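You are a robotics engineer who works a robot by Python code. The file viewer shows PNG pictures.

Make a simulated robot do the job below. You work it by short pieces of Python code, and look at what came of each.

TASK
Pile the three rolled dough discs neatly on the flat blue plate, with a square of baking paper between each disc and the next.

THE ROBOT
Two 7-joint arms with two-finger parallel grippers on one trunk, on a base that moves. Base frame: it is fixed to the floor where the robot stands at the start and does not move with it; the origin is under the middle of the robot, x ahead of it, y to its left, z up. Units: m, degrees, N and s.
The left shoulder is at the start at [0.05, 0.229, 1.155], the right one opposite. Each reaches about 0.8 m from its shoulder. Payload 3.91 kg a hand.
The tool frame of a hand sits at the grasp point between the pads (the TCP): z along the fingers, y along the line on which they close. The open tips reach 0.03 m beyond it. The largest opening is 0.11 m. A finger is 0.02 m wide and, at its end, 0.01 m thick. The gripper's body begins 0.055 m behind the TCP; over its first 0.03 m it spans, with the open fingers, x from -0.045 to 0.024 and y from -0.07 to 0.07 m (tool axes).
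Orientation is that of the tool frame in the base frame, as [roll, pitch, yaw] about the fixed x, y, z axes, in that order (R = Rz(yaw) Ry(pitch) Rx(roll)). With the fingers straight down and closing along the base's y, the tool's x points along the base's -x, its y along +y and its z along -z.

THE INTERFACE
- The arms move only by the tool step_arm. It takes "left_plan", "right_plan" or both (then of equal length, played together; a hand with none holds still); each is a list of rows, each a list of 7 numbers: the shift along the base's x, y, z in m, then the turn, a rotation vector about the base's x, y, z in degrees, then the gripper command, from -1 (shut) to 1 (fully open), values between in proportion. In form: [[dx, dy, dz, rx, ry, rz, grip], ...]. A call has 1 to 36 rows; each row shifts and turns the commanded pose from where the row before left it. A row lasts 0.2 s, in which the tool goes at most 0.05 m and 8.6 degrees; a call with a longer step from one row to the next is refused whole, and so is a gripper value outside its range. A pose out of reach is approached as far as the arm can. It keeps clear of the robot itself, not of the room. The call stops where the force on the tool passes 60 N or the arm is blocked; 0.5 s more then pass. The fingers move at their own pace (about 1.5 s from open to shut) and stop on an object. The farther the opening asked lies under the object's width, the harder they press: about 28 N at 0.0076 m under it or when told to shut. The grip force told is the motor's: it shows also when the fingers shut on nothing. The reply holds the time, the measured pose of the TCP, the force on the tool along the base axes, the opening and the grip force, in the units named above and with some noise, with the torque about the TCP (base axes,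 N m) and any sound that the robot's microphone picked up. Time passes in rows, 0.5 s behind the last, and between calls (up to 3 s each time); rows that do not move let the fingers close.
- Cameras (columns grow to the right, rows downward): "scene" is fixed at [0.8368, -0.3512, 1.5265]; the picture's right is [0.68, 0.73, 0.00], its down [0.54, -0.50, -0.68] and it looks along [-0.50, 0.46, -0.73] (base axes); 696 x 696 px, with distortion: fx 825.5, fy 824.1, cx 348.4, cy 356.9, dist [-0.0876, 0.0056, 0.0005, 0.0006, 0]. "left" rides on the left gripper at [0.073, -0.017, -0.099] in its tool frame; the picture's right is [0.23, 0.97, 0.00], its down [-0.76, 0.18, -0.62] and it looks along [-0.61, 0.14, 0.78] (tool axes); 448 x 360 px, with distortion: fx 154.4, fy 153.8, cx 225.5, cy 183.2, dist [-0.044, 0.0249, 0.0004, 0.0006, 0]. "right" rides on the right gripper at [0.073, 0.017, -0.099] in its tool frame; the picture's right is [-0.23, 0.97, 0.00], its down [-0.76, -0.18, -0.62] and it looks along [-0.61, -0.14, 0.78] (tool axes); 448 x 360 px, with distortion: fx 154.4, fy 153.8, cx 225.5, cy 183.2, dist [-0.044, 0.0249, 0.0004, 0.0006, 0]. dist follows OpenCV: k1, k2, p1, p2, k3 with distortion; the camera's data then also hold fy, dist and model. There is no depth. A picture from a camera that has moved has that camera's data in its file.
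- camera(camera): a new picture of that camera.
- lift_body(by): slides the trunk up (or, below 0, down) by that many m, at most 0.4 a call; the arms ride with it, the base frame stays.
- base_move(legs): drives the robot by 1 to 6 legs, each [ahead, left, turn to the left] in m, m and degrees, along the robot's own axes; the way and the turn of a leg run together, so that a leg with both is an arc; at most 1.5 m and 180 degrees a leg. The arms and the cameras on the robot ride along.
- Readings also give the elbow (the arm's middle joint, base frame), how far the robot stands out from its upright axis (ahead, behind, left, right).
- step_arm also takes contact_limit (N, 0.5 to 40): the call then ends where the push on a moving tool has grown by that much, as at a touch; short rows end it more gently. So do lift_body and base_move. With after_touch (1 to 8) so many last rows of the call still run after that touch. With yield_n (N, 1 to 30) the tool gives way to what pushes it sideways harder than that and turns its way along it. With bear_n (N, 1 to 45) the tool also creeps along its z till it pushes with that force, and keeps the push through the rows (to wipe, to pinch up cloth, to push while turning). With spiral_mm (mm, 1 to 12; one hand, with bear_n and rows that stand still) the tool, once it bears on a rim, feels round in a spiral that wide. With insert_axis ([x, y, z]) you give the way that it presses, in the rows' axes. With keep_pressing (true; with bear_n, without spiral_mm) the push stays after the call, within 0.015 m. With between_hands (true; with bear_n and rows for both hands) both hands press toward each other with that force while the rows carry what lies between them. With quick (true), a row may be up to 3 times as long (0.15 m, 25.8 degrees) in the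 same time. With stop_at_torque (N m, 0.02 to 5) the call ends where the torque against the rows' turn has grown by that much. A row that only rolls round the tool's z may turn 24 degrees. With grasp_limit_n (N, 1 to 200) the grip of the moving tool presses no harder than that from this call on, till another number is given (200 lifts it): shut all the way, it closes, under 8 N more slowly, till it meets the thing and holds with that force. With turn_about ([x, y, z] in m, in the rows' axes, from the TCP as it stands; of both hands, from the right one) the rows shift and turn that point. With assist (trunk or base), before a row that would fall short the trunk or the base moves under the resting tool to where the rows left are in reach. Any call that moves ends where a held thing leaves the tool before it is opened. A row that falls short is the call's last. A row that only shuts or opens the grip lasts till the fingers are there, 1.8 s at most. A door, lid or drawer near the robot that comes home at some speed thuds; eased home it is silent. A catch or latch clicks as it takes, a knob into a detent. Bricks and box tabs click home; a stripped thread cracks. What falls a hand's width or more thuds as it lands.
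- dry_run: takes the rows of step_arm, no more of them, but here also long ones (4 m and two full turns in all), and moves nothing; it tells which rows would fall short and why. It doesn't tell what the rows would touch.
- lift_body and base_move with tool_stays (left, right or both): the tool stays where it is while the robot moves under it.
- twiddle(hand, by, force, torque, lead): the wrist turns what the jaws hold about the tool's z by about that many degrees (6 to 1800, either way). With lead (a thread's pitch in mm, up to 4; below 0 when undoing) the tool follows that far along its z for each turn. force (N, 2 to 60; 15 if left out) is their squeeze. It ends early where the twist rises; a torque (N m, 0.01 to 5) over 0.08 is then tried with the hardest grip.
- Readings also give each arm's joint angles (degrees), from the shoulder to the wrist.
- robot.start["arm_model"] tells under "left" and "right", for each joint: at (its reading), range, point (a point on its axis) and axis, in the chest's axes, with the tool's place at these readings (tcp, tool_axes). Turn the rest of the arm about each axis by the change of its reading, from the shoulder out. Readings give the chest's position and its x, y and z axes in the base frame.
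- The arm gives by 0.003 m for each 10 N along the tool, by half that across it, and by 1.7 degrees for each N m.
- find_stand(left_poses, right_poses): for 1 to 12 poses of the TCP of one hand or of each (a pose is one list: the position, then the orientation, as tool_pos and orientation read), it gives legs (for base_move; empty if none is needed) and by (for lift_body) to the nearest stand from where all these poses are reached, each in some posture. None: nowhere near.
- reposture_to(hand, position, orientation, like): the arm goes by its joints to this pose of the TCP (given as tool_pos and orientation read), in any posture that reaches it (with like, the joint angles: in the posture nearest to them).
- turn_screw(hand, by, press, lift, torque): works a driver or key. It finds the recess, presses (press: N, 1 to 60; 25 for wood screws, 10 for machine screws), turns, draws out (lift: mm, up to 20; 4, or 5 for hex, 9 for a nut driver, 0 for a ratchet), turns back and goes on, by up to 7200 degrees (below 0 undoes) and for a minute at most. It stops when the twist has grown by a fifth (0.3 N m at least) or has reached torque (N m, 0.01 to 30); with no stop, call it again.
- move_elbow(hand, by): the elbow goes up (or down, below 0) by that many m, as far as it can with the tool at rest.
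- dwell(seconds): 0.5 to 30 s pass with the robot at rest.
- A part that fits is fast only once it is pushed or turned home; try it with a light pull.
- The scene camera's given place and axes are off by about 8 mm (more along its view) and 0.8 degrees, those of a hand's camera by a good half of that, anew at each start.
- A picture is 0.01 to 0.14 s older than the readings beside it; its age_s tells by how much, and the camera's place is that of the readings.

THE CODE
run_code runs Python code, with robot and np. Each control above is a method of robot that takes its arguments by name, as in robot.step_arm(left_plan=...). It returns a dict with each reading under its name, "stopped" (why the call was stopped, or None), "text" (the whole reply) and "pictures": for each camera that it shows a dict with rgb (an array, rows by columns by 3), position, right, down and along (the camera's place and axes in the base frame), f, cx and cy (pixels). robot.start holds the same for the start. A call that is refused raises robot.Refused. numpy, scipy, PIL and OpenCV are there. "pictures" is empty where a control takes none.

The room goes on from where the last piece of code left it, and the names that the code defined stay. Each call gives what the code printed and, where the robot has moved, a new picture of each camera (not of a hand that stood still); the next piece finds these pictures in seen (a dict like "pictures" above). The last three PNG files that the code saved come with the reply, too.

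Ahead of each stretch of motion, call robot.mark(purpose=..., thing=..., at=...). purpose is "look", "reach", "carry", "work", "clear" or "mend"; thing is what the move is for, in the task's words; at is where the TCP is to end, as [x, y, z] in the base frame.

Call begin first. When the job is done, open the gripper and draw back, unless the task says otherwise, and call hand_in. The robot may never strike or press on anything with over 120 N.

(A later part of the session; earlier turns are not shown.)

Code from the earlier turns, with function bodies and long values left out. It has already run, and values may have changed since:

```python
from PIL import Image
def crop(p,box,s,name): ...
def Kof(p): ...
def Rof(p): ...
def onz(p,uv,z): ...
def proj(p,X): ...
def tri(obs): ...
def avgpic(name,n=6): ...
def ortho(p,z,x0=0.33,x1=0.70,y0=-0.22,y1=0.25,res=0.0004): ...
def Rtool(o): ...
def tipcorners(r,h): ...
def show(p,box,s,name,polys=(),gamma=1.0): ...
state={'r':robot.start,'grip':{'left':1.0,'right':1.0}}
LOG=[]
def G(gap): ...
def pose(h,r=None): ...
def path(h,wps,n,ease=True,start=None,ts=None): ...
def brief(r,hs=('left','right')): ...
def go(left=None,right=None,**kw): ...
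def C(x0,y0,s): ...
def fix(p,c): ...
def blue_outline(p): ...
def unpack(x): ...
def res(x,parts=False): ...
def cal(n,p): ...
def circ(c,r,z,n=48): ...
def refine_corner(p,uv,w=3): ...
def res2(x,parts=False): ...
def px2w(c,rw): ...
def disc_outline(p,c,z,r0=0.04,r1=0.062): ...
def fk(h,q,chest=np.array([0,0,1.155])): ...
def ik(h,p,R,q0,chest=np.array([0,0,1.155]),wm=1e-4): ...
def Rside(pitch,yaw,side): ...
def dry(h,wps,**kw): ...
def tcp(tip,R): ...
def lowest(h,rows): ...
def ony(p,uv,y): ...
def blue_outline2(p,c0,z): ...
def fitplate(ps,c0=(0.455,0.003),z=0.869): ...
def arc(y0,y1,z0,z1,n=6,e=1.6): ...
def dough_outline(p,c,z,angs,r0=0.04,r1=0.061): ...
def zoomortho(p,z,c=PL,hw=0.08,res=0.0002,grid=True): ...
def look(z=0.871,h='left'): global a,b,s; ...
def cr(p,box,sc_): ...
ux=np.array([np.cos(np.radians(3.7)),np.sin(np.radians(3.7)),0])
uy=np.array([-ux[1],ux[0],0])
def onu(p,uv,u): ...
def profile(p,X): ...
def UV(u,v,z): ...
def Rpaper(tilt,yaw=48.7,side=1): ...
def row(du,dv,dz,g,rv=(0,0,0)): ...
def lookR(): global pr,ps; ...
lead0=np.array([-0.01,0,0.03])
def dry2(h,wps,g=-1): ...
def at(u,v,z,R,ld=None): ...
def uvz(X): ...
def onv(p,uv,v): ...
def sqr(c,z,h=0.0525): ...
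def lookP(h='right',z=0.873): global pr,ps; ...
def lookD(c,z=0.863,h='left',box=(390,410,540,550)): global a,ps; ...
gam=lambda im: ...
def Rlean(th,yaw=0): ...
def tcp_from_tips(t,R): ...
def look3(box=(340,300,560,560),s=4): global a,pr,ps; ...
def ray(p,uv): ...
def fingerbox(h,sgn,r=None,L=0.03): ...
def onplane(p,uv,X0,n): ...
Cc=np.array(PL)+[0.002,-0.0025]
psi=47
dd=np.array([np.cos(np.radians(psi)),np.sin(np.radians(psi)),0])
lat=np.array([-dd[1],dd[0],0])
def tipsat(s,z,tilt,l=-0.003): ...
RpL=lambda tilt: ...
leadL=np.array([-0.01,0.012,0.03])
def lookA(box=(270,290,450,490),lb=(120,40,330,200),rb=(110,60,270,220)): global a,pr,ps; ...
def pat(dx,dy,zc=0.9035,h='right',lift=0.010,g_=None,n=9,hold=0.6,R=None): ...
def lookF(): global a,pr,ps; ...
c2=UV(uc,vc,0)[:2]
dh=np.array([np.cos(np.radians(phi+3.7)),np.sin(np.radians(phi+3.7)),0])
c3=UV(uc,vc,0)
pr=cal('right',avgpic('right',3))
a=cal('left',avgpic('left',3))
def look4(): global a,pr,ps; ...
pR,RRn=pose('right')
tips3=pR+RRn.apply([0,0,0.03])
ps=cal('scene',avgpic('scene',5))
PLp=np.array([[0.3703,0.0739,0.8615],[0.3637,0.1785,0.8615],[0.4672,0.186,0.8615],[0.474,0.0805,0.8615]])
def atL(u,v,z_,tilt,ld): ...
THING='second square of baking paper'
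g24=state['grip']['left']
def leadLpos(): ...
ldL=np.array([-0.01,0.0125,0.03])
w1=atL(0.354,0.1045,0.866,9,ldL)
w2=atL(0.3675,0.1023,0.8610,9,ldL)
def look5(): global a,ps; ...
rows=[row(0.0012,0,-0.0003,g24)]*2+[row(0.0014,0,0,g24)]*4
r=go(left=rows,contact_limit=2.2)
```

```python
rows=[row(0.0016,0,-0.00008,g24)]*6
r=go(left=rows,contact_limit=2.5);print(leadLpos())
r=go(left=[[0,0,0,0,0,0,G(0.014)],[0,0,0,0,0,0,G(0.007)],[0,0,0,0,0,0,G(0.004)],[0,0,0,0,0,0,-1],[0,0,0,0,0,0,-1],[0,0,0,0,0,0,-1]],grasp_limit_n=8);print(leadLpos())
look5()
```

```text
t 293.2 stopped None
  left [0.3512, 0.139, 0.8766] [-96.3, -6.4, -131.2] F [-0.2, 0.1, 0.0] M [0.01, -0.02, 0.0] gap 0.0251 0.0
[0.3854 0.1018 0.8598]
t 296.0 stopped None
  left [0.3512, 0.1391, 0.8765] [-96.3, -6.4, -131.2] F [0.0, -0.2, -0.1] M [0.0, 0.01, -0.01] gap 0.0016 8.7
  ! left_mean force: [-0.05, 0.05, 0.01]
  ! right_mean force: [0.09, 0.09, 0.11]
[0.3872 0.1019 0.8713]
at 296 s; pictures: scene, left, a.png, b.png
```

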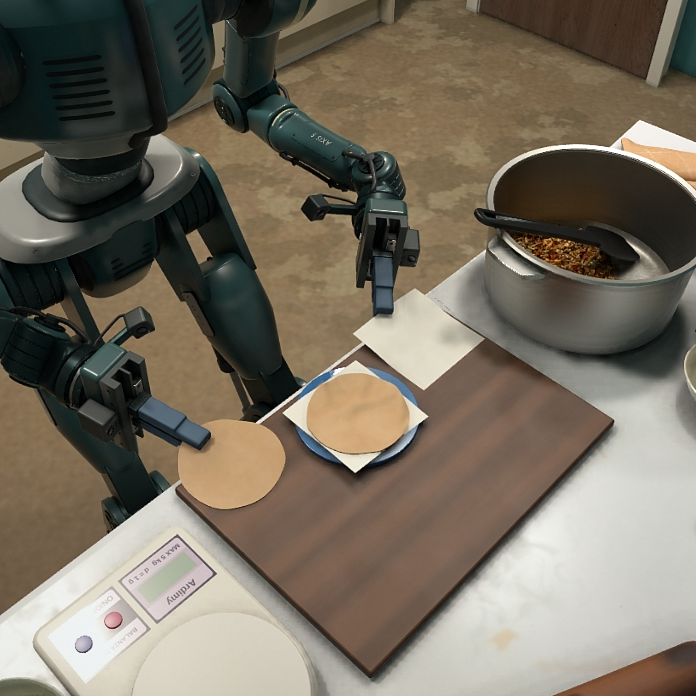

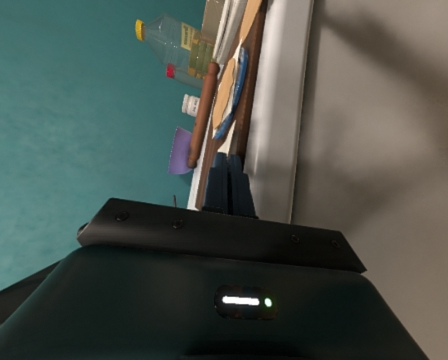

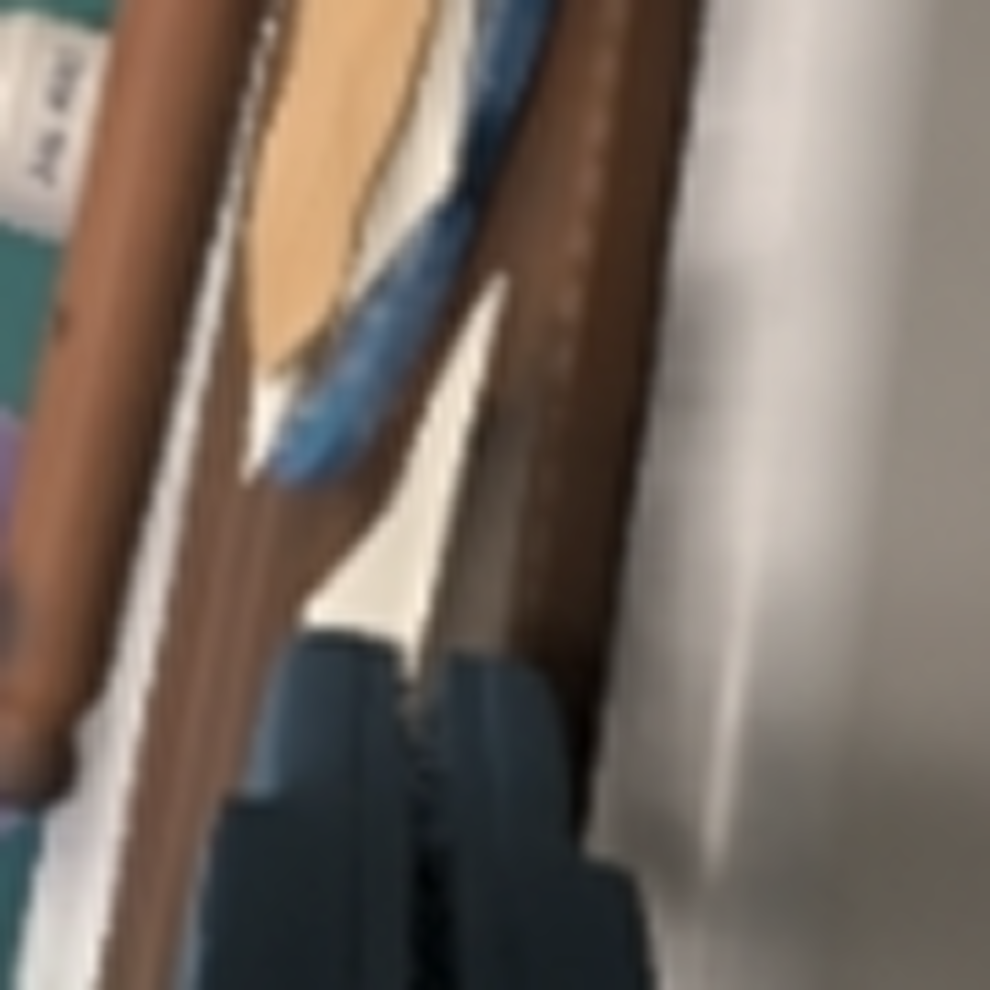

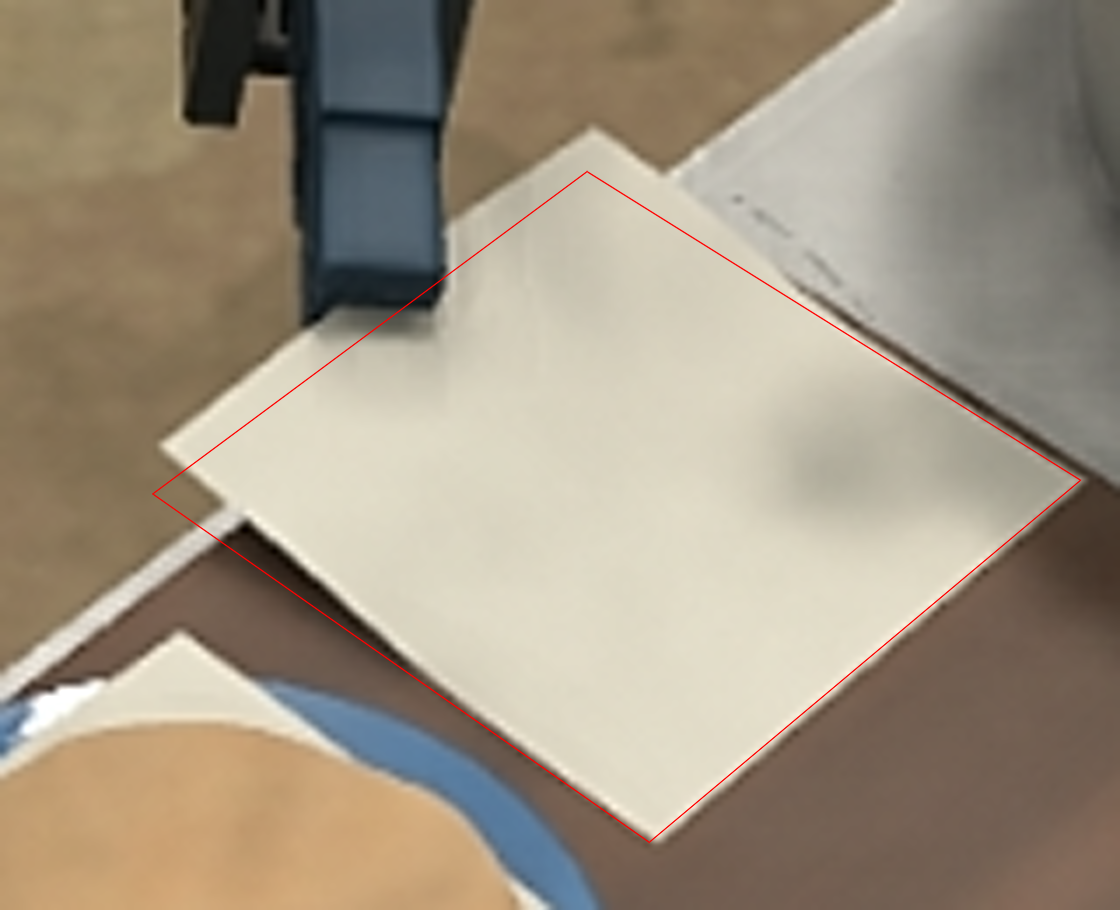

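```python
vt=float(np.r_[Cc,0]@uy)+0.0003;ut=float(np.r_[Cc,0]@ux)+0.0005;print(ut,vt)
ldL0=np.array([-0.01,0,0.03])
wp=[atL(0.395,0.102,0.915,8,ldL0),atL(0.418,0.094,0.963,7,ldL0),atL(0.450,0.02,0.968,7,ldL0),atL(0.462,vt,0.960,7,ldL0)]
robot.mark(purpose='carry',thing=THING,at=list(map(float,atL(0.411,vt,0.887,25,ldL0)[0])))
rows=path('left',[(p_,R_,None) for p_,R_ in wp],22)
t=robot.dry_run(left_plan=rows)['text'];print(t);assert t.startswith('every')
r=go(left=rows+[[0,0,0,0,0,0,-1]]*2);print(leadLpos())
def look6():
    global a,ps,pr
    a=cal('left',avgpic('left',3));ps=cal('scene',avgpic('scene',3));pr=cal('right',avgpic('right',3))
    S_=sqr(UV(ut,vt,0)[:2],0.875)
    show(a,(150,70,330,220),6,'a.png',[S_],0.9);show(ps,(270,300,450,490),6,'b.png',[S_],1.0);show(pr,(160,0,300,140),7,'c.png',[S_],1.2)
look6()
```

```text
0.45604548664180194 -0.027655672059241757
every row is in reach
t 300.9 stopped None
  left [0.434, 0.0124, 0.9628] [-95.1, -5.0, -130.9] F [0.2, -0.1, -1.1] M [0.03, -0.01, 0.01] gap 0.0016 8.8
  ! left_mean force: [0.29, -0.38, 0.4]
  ! right_mean force: [-0.04, 0.12, -0.4]
[ 0.4619 -0.0297  0.9585]
at 301 s; pictures: scene, left, a.png, b.png, c.png
```

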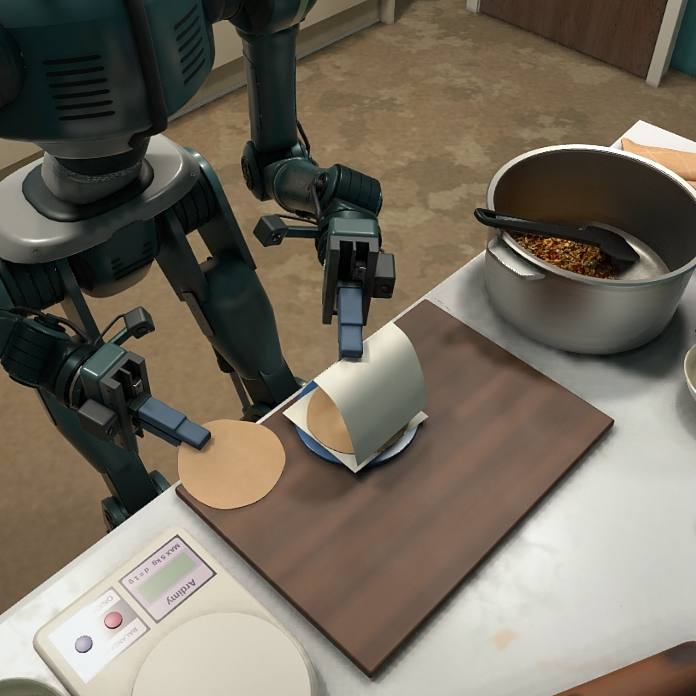

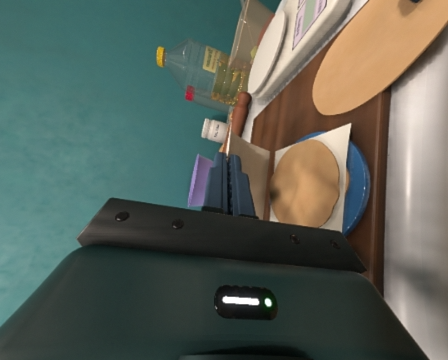

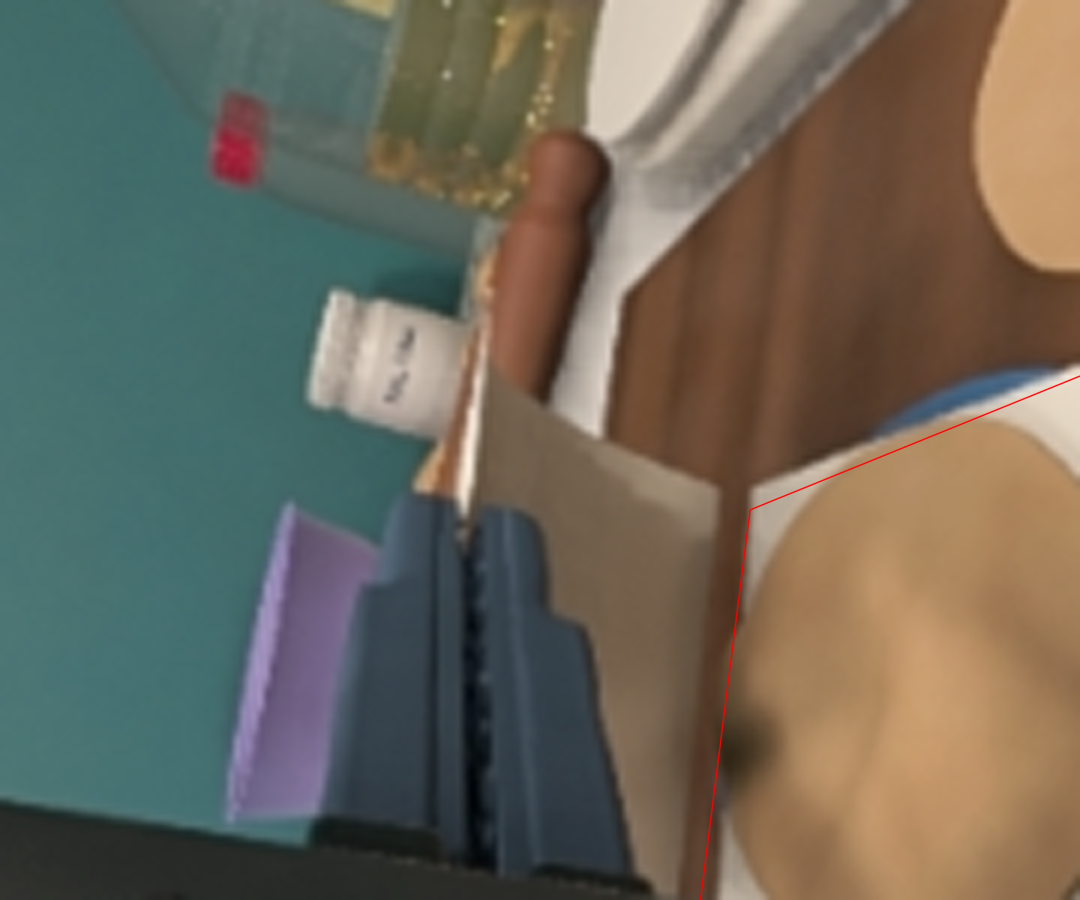

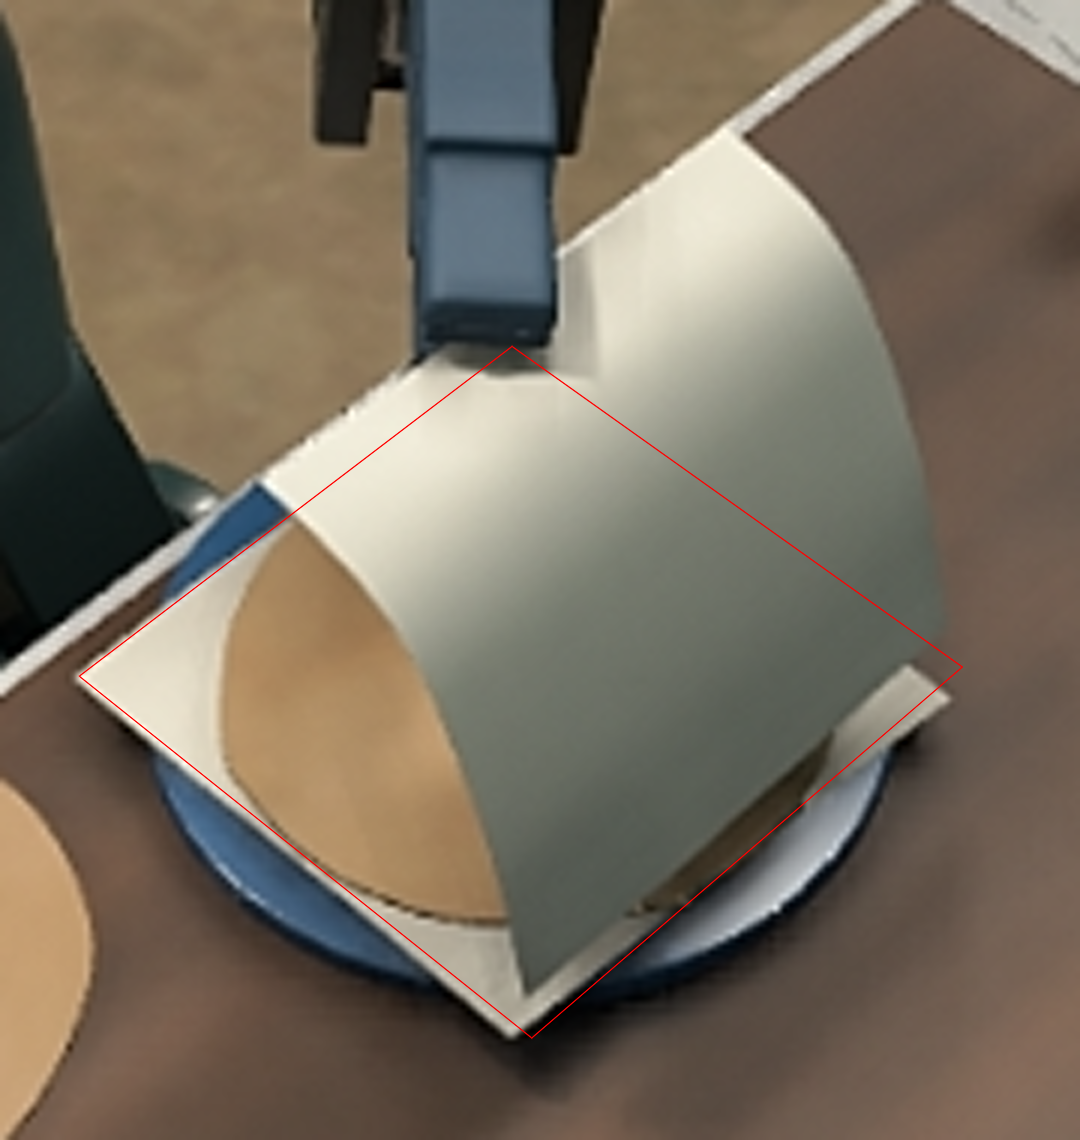

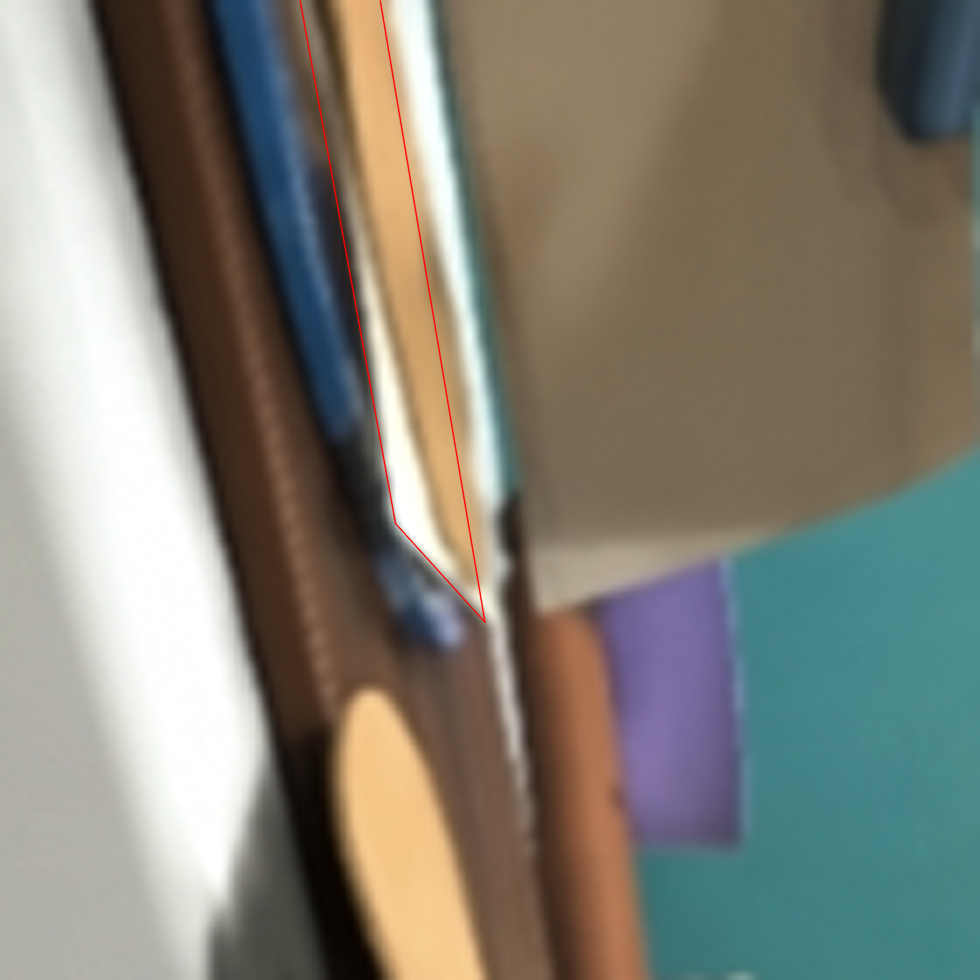

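```python
f_=lambda q,s,o:(np.array(q)+.5)/s-.5+o
X,res=tri([(ps,f_((527,997),6,[270,300])),(a,f_((720,487),6,[150,70])),(pr,f_((537,615),7,[160,0]))]);print(X@ux,X@uy,X[2],res)
X,res=tri([(ps,f_((527,997),6,[270,300])),(pr,f_((537,615),7,[160,0]))]);print(X@ux,X@uy,X[2],res)
Y=onz(ps,[f_((945,636),6,[270,300])],X[2])[0];print(Y@ux,Y@uy)
N=onz(ps,[f_((258,481),6,[270,300]),f_((730,126),6,[270,300])],0.9612);print(N@ux,N@uy)
print('target far edge',ut+0.0525,'v',vt-0.0525,vt+0.0525)
```

```text
0.5071819044415788 -0.08174729829727911 0.8862471213033882 [array([-1.4,  0.1]), array([-0.9,  0.7]), array([-0.4,  0.2])]
0.5084382874082691 -0.08132543037160667 0.8869849713145829 [array([-0.1,  0.1]), array([ 0. , -0.1])]
0.5079115985421983 0.01985067567984028
[0.4494 0.4496] [-0.0793  0.0266]
target far edge 0.508545486641802 v -0.08015567205924176 0.02484432794075824
at 301 s; pictures: none, as the robot has not moved
```

```python
cu,cz=0.5085,0.875
a0=np.arctan2(0.073,0.046);a1=np.arcsin(0.0125/0.0953)
wp=[]
for f in np.linspace(0,1,6):
    an=a0+(a1-a0)*f;rad=0.0862+(0.0953-0.0862)*f**0.9
    wp.append(atL(cu-rad*np.cos(an),vt,cz+rad*np.sin(an),7+18*f**0.8,ldL0));print(round(cu-rad*np.cos(an),4),round(cz+rad*np.sin(an),4))
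rows=path('left',[(p_,R_,None) for p_,R_ in wp],17)
t=robot.dry_run(left_plan=rows)['text'];print(t,lowest('left',rows)[-1]);assert t.startswith('every')
r=go(left=rows);print(leadLpos())
look6()
Image.fromarray(zoomortho(ps,0.8755,Cc)).save('c.png')
```

```text
0.4625 0.9479
0.4491 0.9404
0.4371 0.9301
0.427 0.9176
0.4192 0.9033
0.414 0.8875
every row is in reach 0.86
t 304.8 stopped None
  left [0.3887, 0.0124, 0.8994] [-108.3, -17.0, -128.4] F [-0.6, 0.5, -0.6] M [0.0, 0.0, 0.0] gap 0.0016 8.7
[ 0.4141 -0.0267  0.8867]
at 305 s; pictures: scene, left, a.png, b.png, c.png
```

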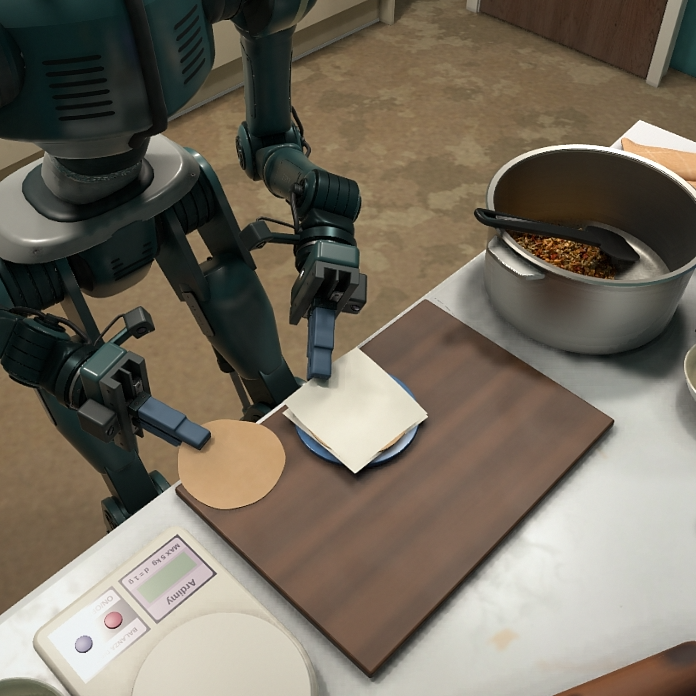

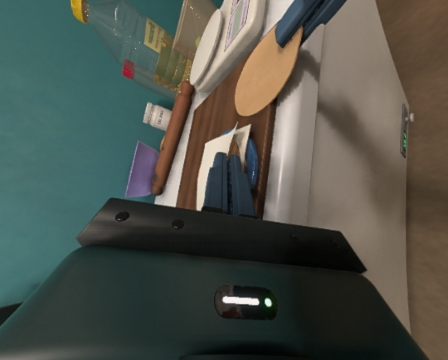

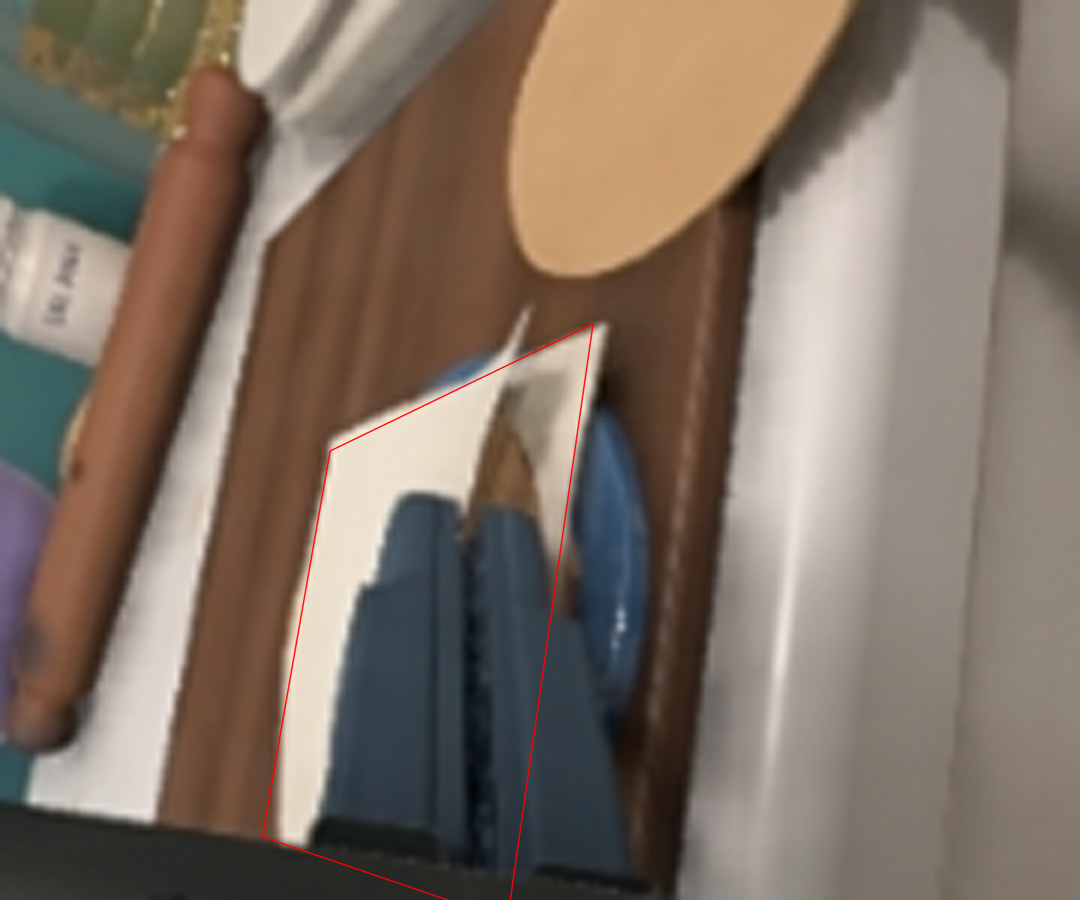

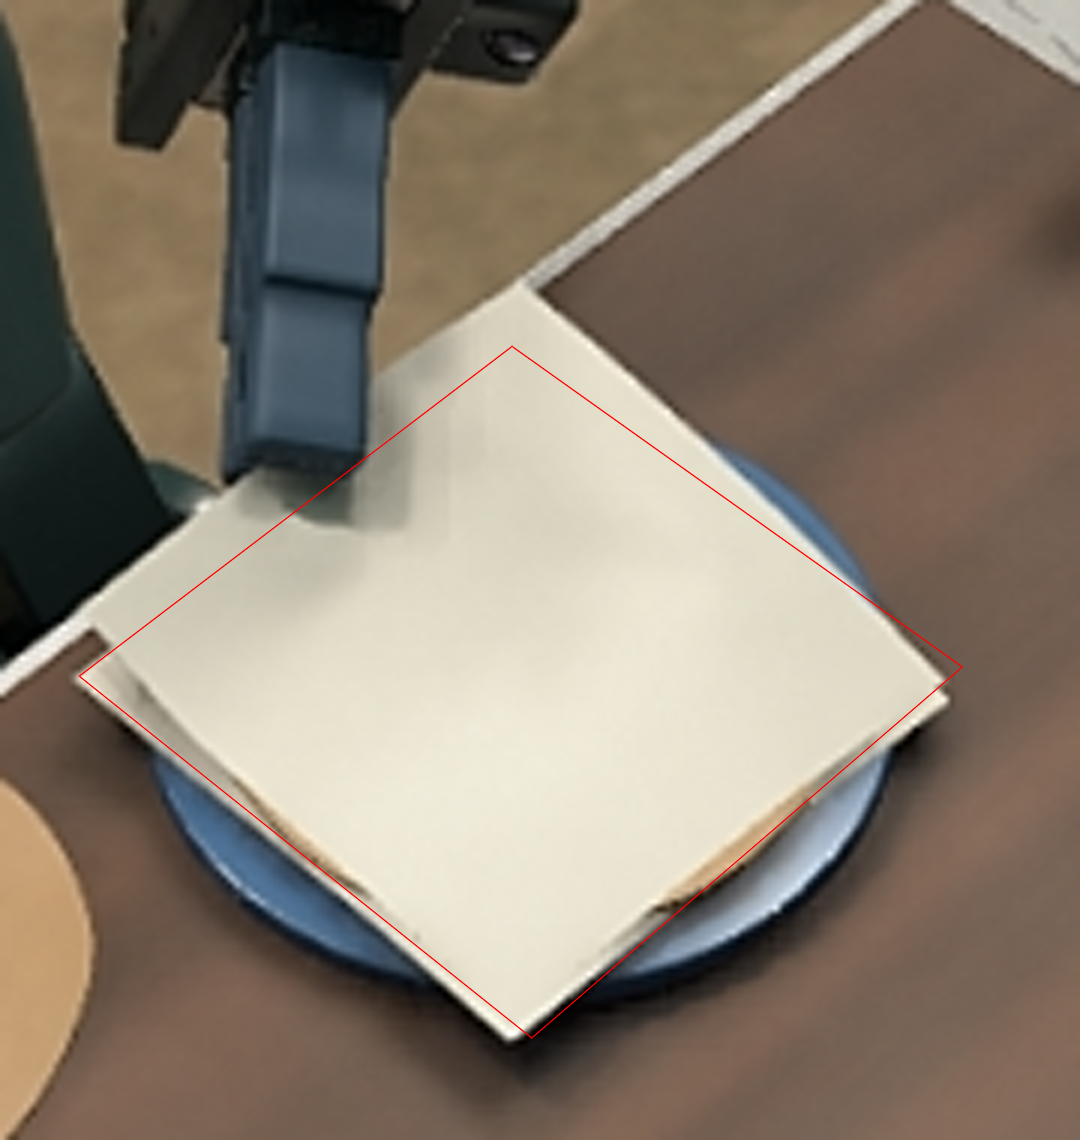

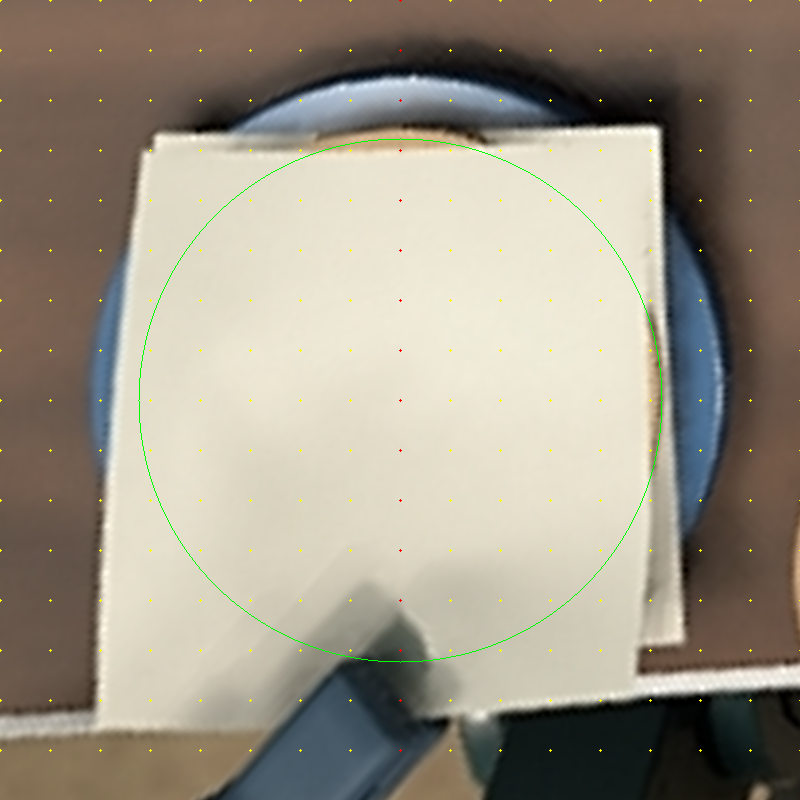

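```python
p,R=pose('left');g9=G(0.009);ytL=-R.apply([0,1,0])
park=np.array([0.275,0.185,0.925]);Rpk=RpL(7)
robot.mark(purpose='clear',thing=THING,at=list(map(float,park)))
rows=[list(map(float,np.r_[0.0015*ytL,0,0,0,-1])),list(map(float,np.r_[0.0015*ytL,0,0,0,g9])),[0,0,0,0,0,0,g9],[0,0,0,0,0,0,g9]]
p1=p+0.003*ytL
state['grip']['left']=g9
rows+=path('left',[(p1+UV(-0.030,0.015,0.003),R,g9),(p1+UV(-0.06,0.06,0.012),None,G(0.02)),(park,Rpk,G(0.04))],18,start=(p1,R),ts=[0.4,0.62,1])
t=robot.dry_run(left_plan=rows)['text'];print(t);assert t.startswith('every')
r=go(left=rows,grasp_limit_n=200)
look6()
Image.fromarray(zoomortho(ps,0.8755,Cc)).save('c.png')
```

```text
every row is in reach
t 309.5 stopped None
  left [0.2746, 0.1864, 0.9267] [-95.2, -5.2, -131.4] F [0.1, 0.3, -0.6] M [0.03, 0.01, -0.02] gap 0.0402 0.0
at 310 s; pictures: scene, left, a.png, b.png, c.png
```

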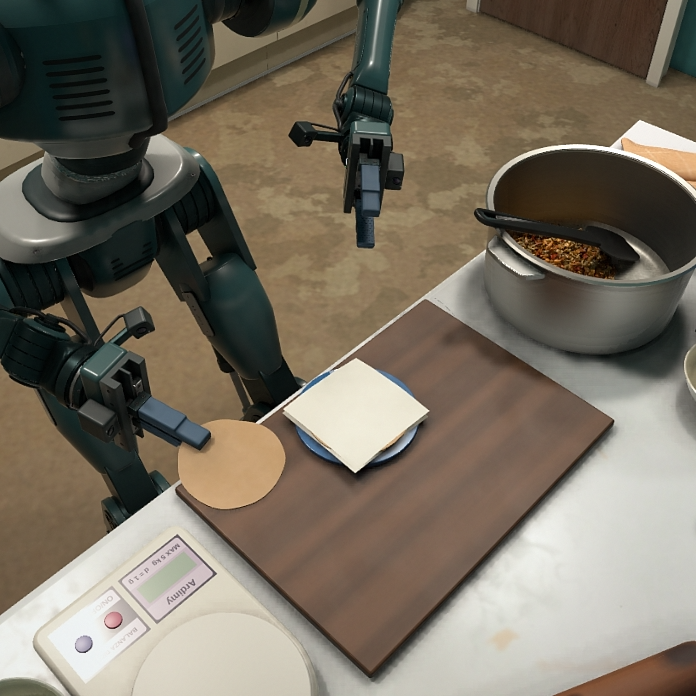

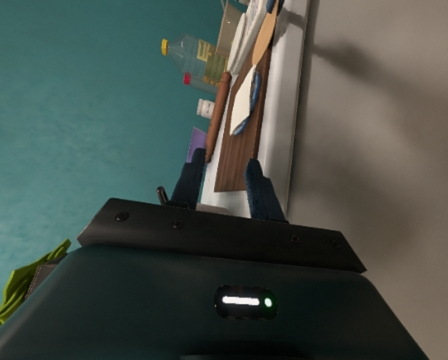

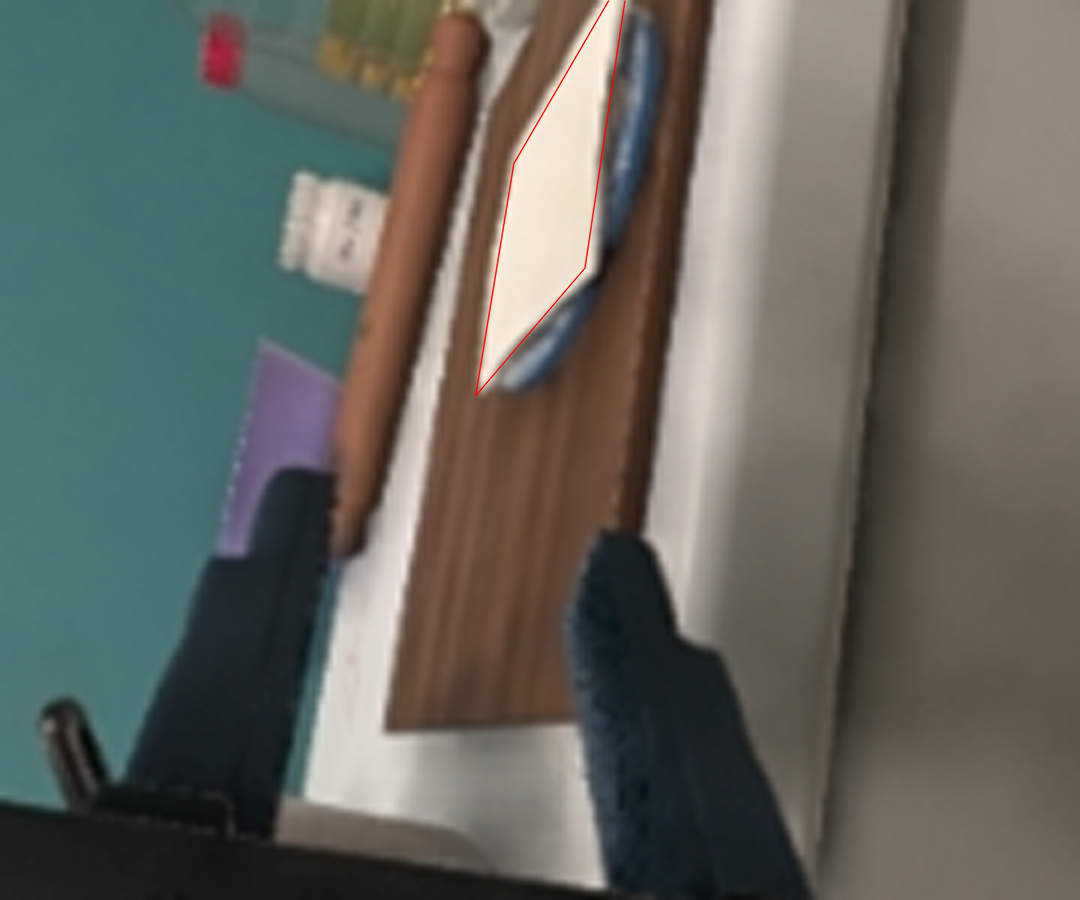

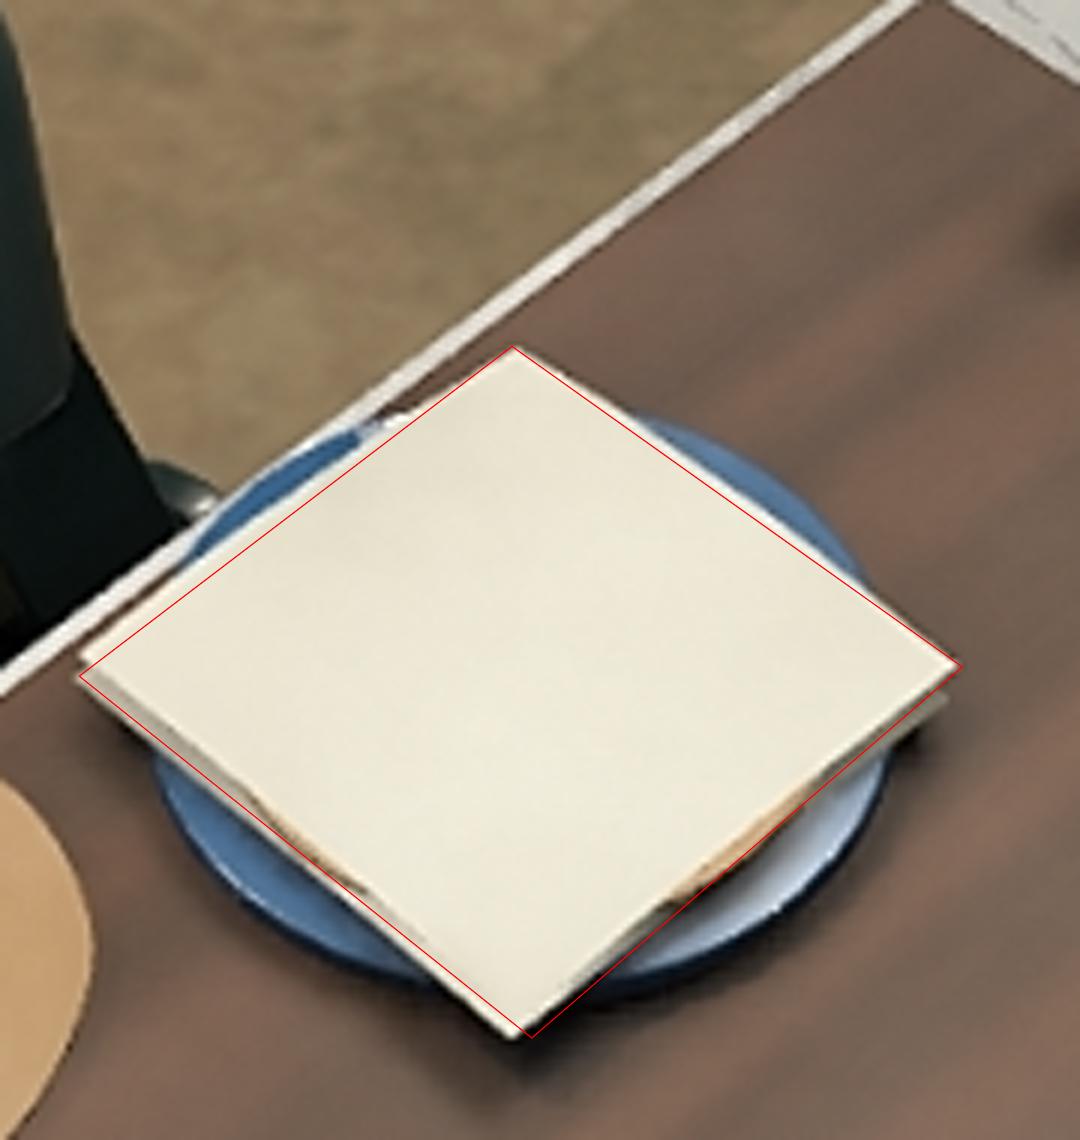

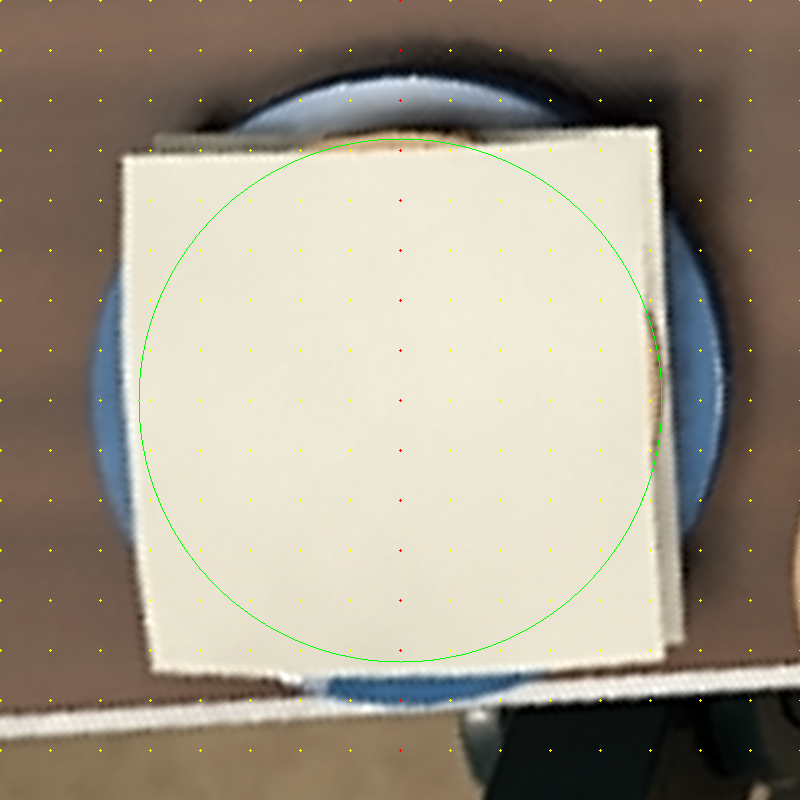

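```python
THING='third dough disc'
Cc2=Cc.copy();Cc=Cc2+[-0.0008,0.0008]
def tipsat(s,z_,tilt,l=0.0026):
    R=Rside(tilt,psi,1);return (tcp_from_tips(np.r_[Cc,z_]+s*dd+l*lat,R),R)
pR,RRn=pose('right');tips3=pR+RRn.apply([0,0,0.03])
def tp(du,dv,z_,tilt,yaw): R=Rside(tilt,yaw,1);t_=tips3+UV(du,dv,0);t_[2]=z_;return (tcp_from_tips(t_,R),R,None)
hov=tipsat(0.049,0.969,18)
wps=[tp(0.008,0.001,0.898,8,19),tp(0.032,0.004,0.932,12,21),tp(0.062,0.012,0.966,16,26),tp(0.088,0.08,0.978,18,38),(hov[0],hov[1],None)]
rows=path('right',wps,28)
t=robot.dry_run(right_plan=rows)['text'];print(t,lowest('right',rows));assert t.startswith('every')
robot.mark(purpose='carry',thing=THING,at=list(map(float,tipsat(-0.032,0.887,35)[0])))
r=go(right=rows+[[0,0,0,0,0,0,-1]]*3)
lookA(lb=(160,40,280,160))
pR,RRn=pose('right');tips=pR+RRn.apply([0,0,0.03]);print('tips s,l,z',(tips-np.r_[Cc,0])@dd,(tips-np.r_[Cc,0])@lat,tips[2])
```

```text
every row is in reach [np.float64(0.842), np.float64(0.847), np.float64(0.853), np.float64(0.86), np.float64(0.867), np.float64(0.875), np.float64(0.884), np.float64(0.892), np.float64(0.901), np.float64(0.912), np.float64(0.923), np.float64(0.916), np.float64(0.923), np.float64(0.928), np.float64(0.932), np.float64(0.935), np.float64(0.937), np.float64(0.938), np.float64(0.938), np.float64(0.937), np.float64(0.937), np.float64(0.936), np.float64(0.935), np.float64(0.934), np.float64(0.932), np.float64(0.931), np.float64(0.93), np.float64(0.929)]
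t 315.8 stopped None
  right [0.4707, 0.0188, 0.9795] [108.3, 0.3, 136.8] F [-0.1, -0.4, 0.0] M [0.02, 0.01, -0.03] gap 0.002 7.1
  ! left_mean force: [0.05, -0.14, -0.03]
  ! right_mean force: [0.19, 0.16, -0.39]
tips s,l,z 0.05084792995167692 6.078735116684562e-05 0.9700803554449048
at 316 s; pictures: scene, right, a.png, b.png, c.png
```

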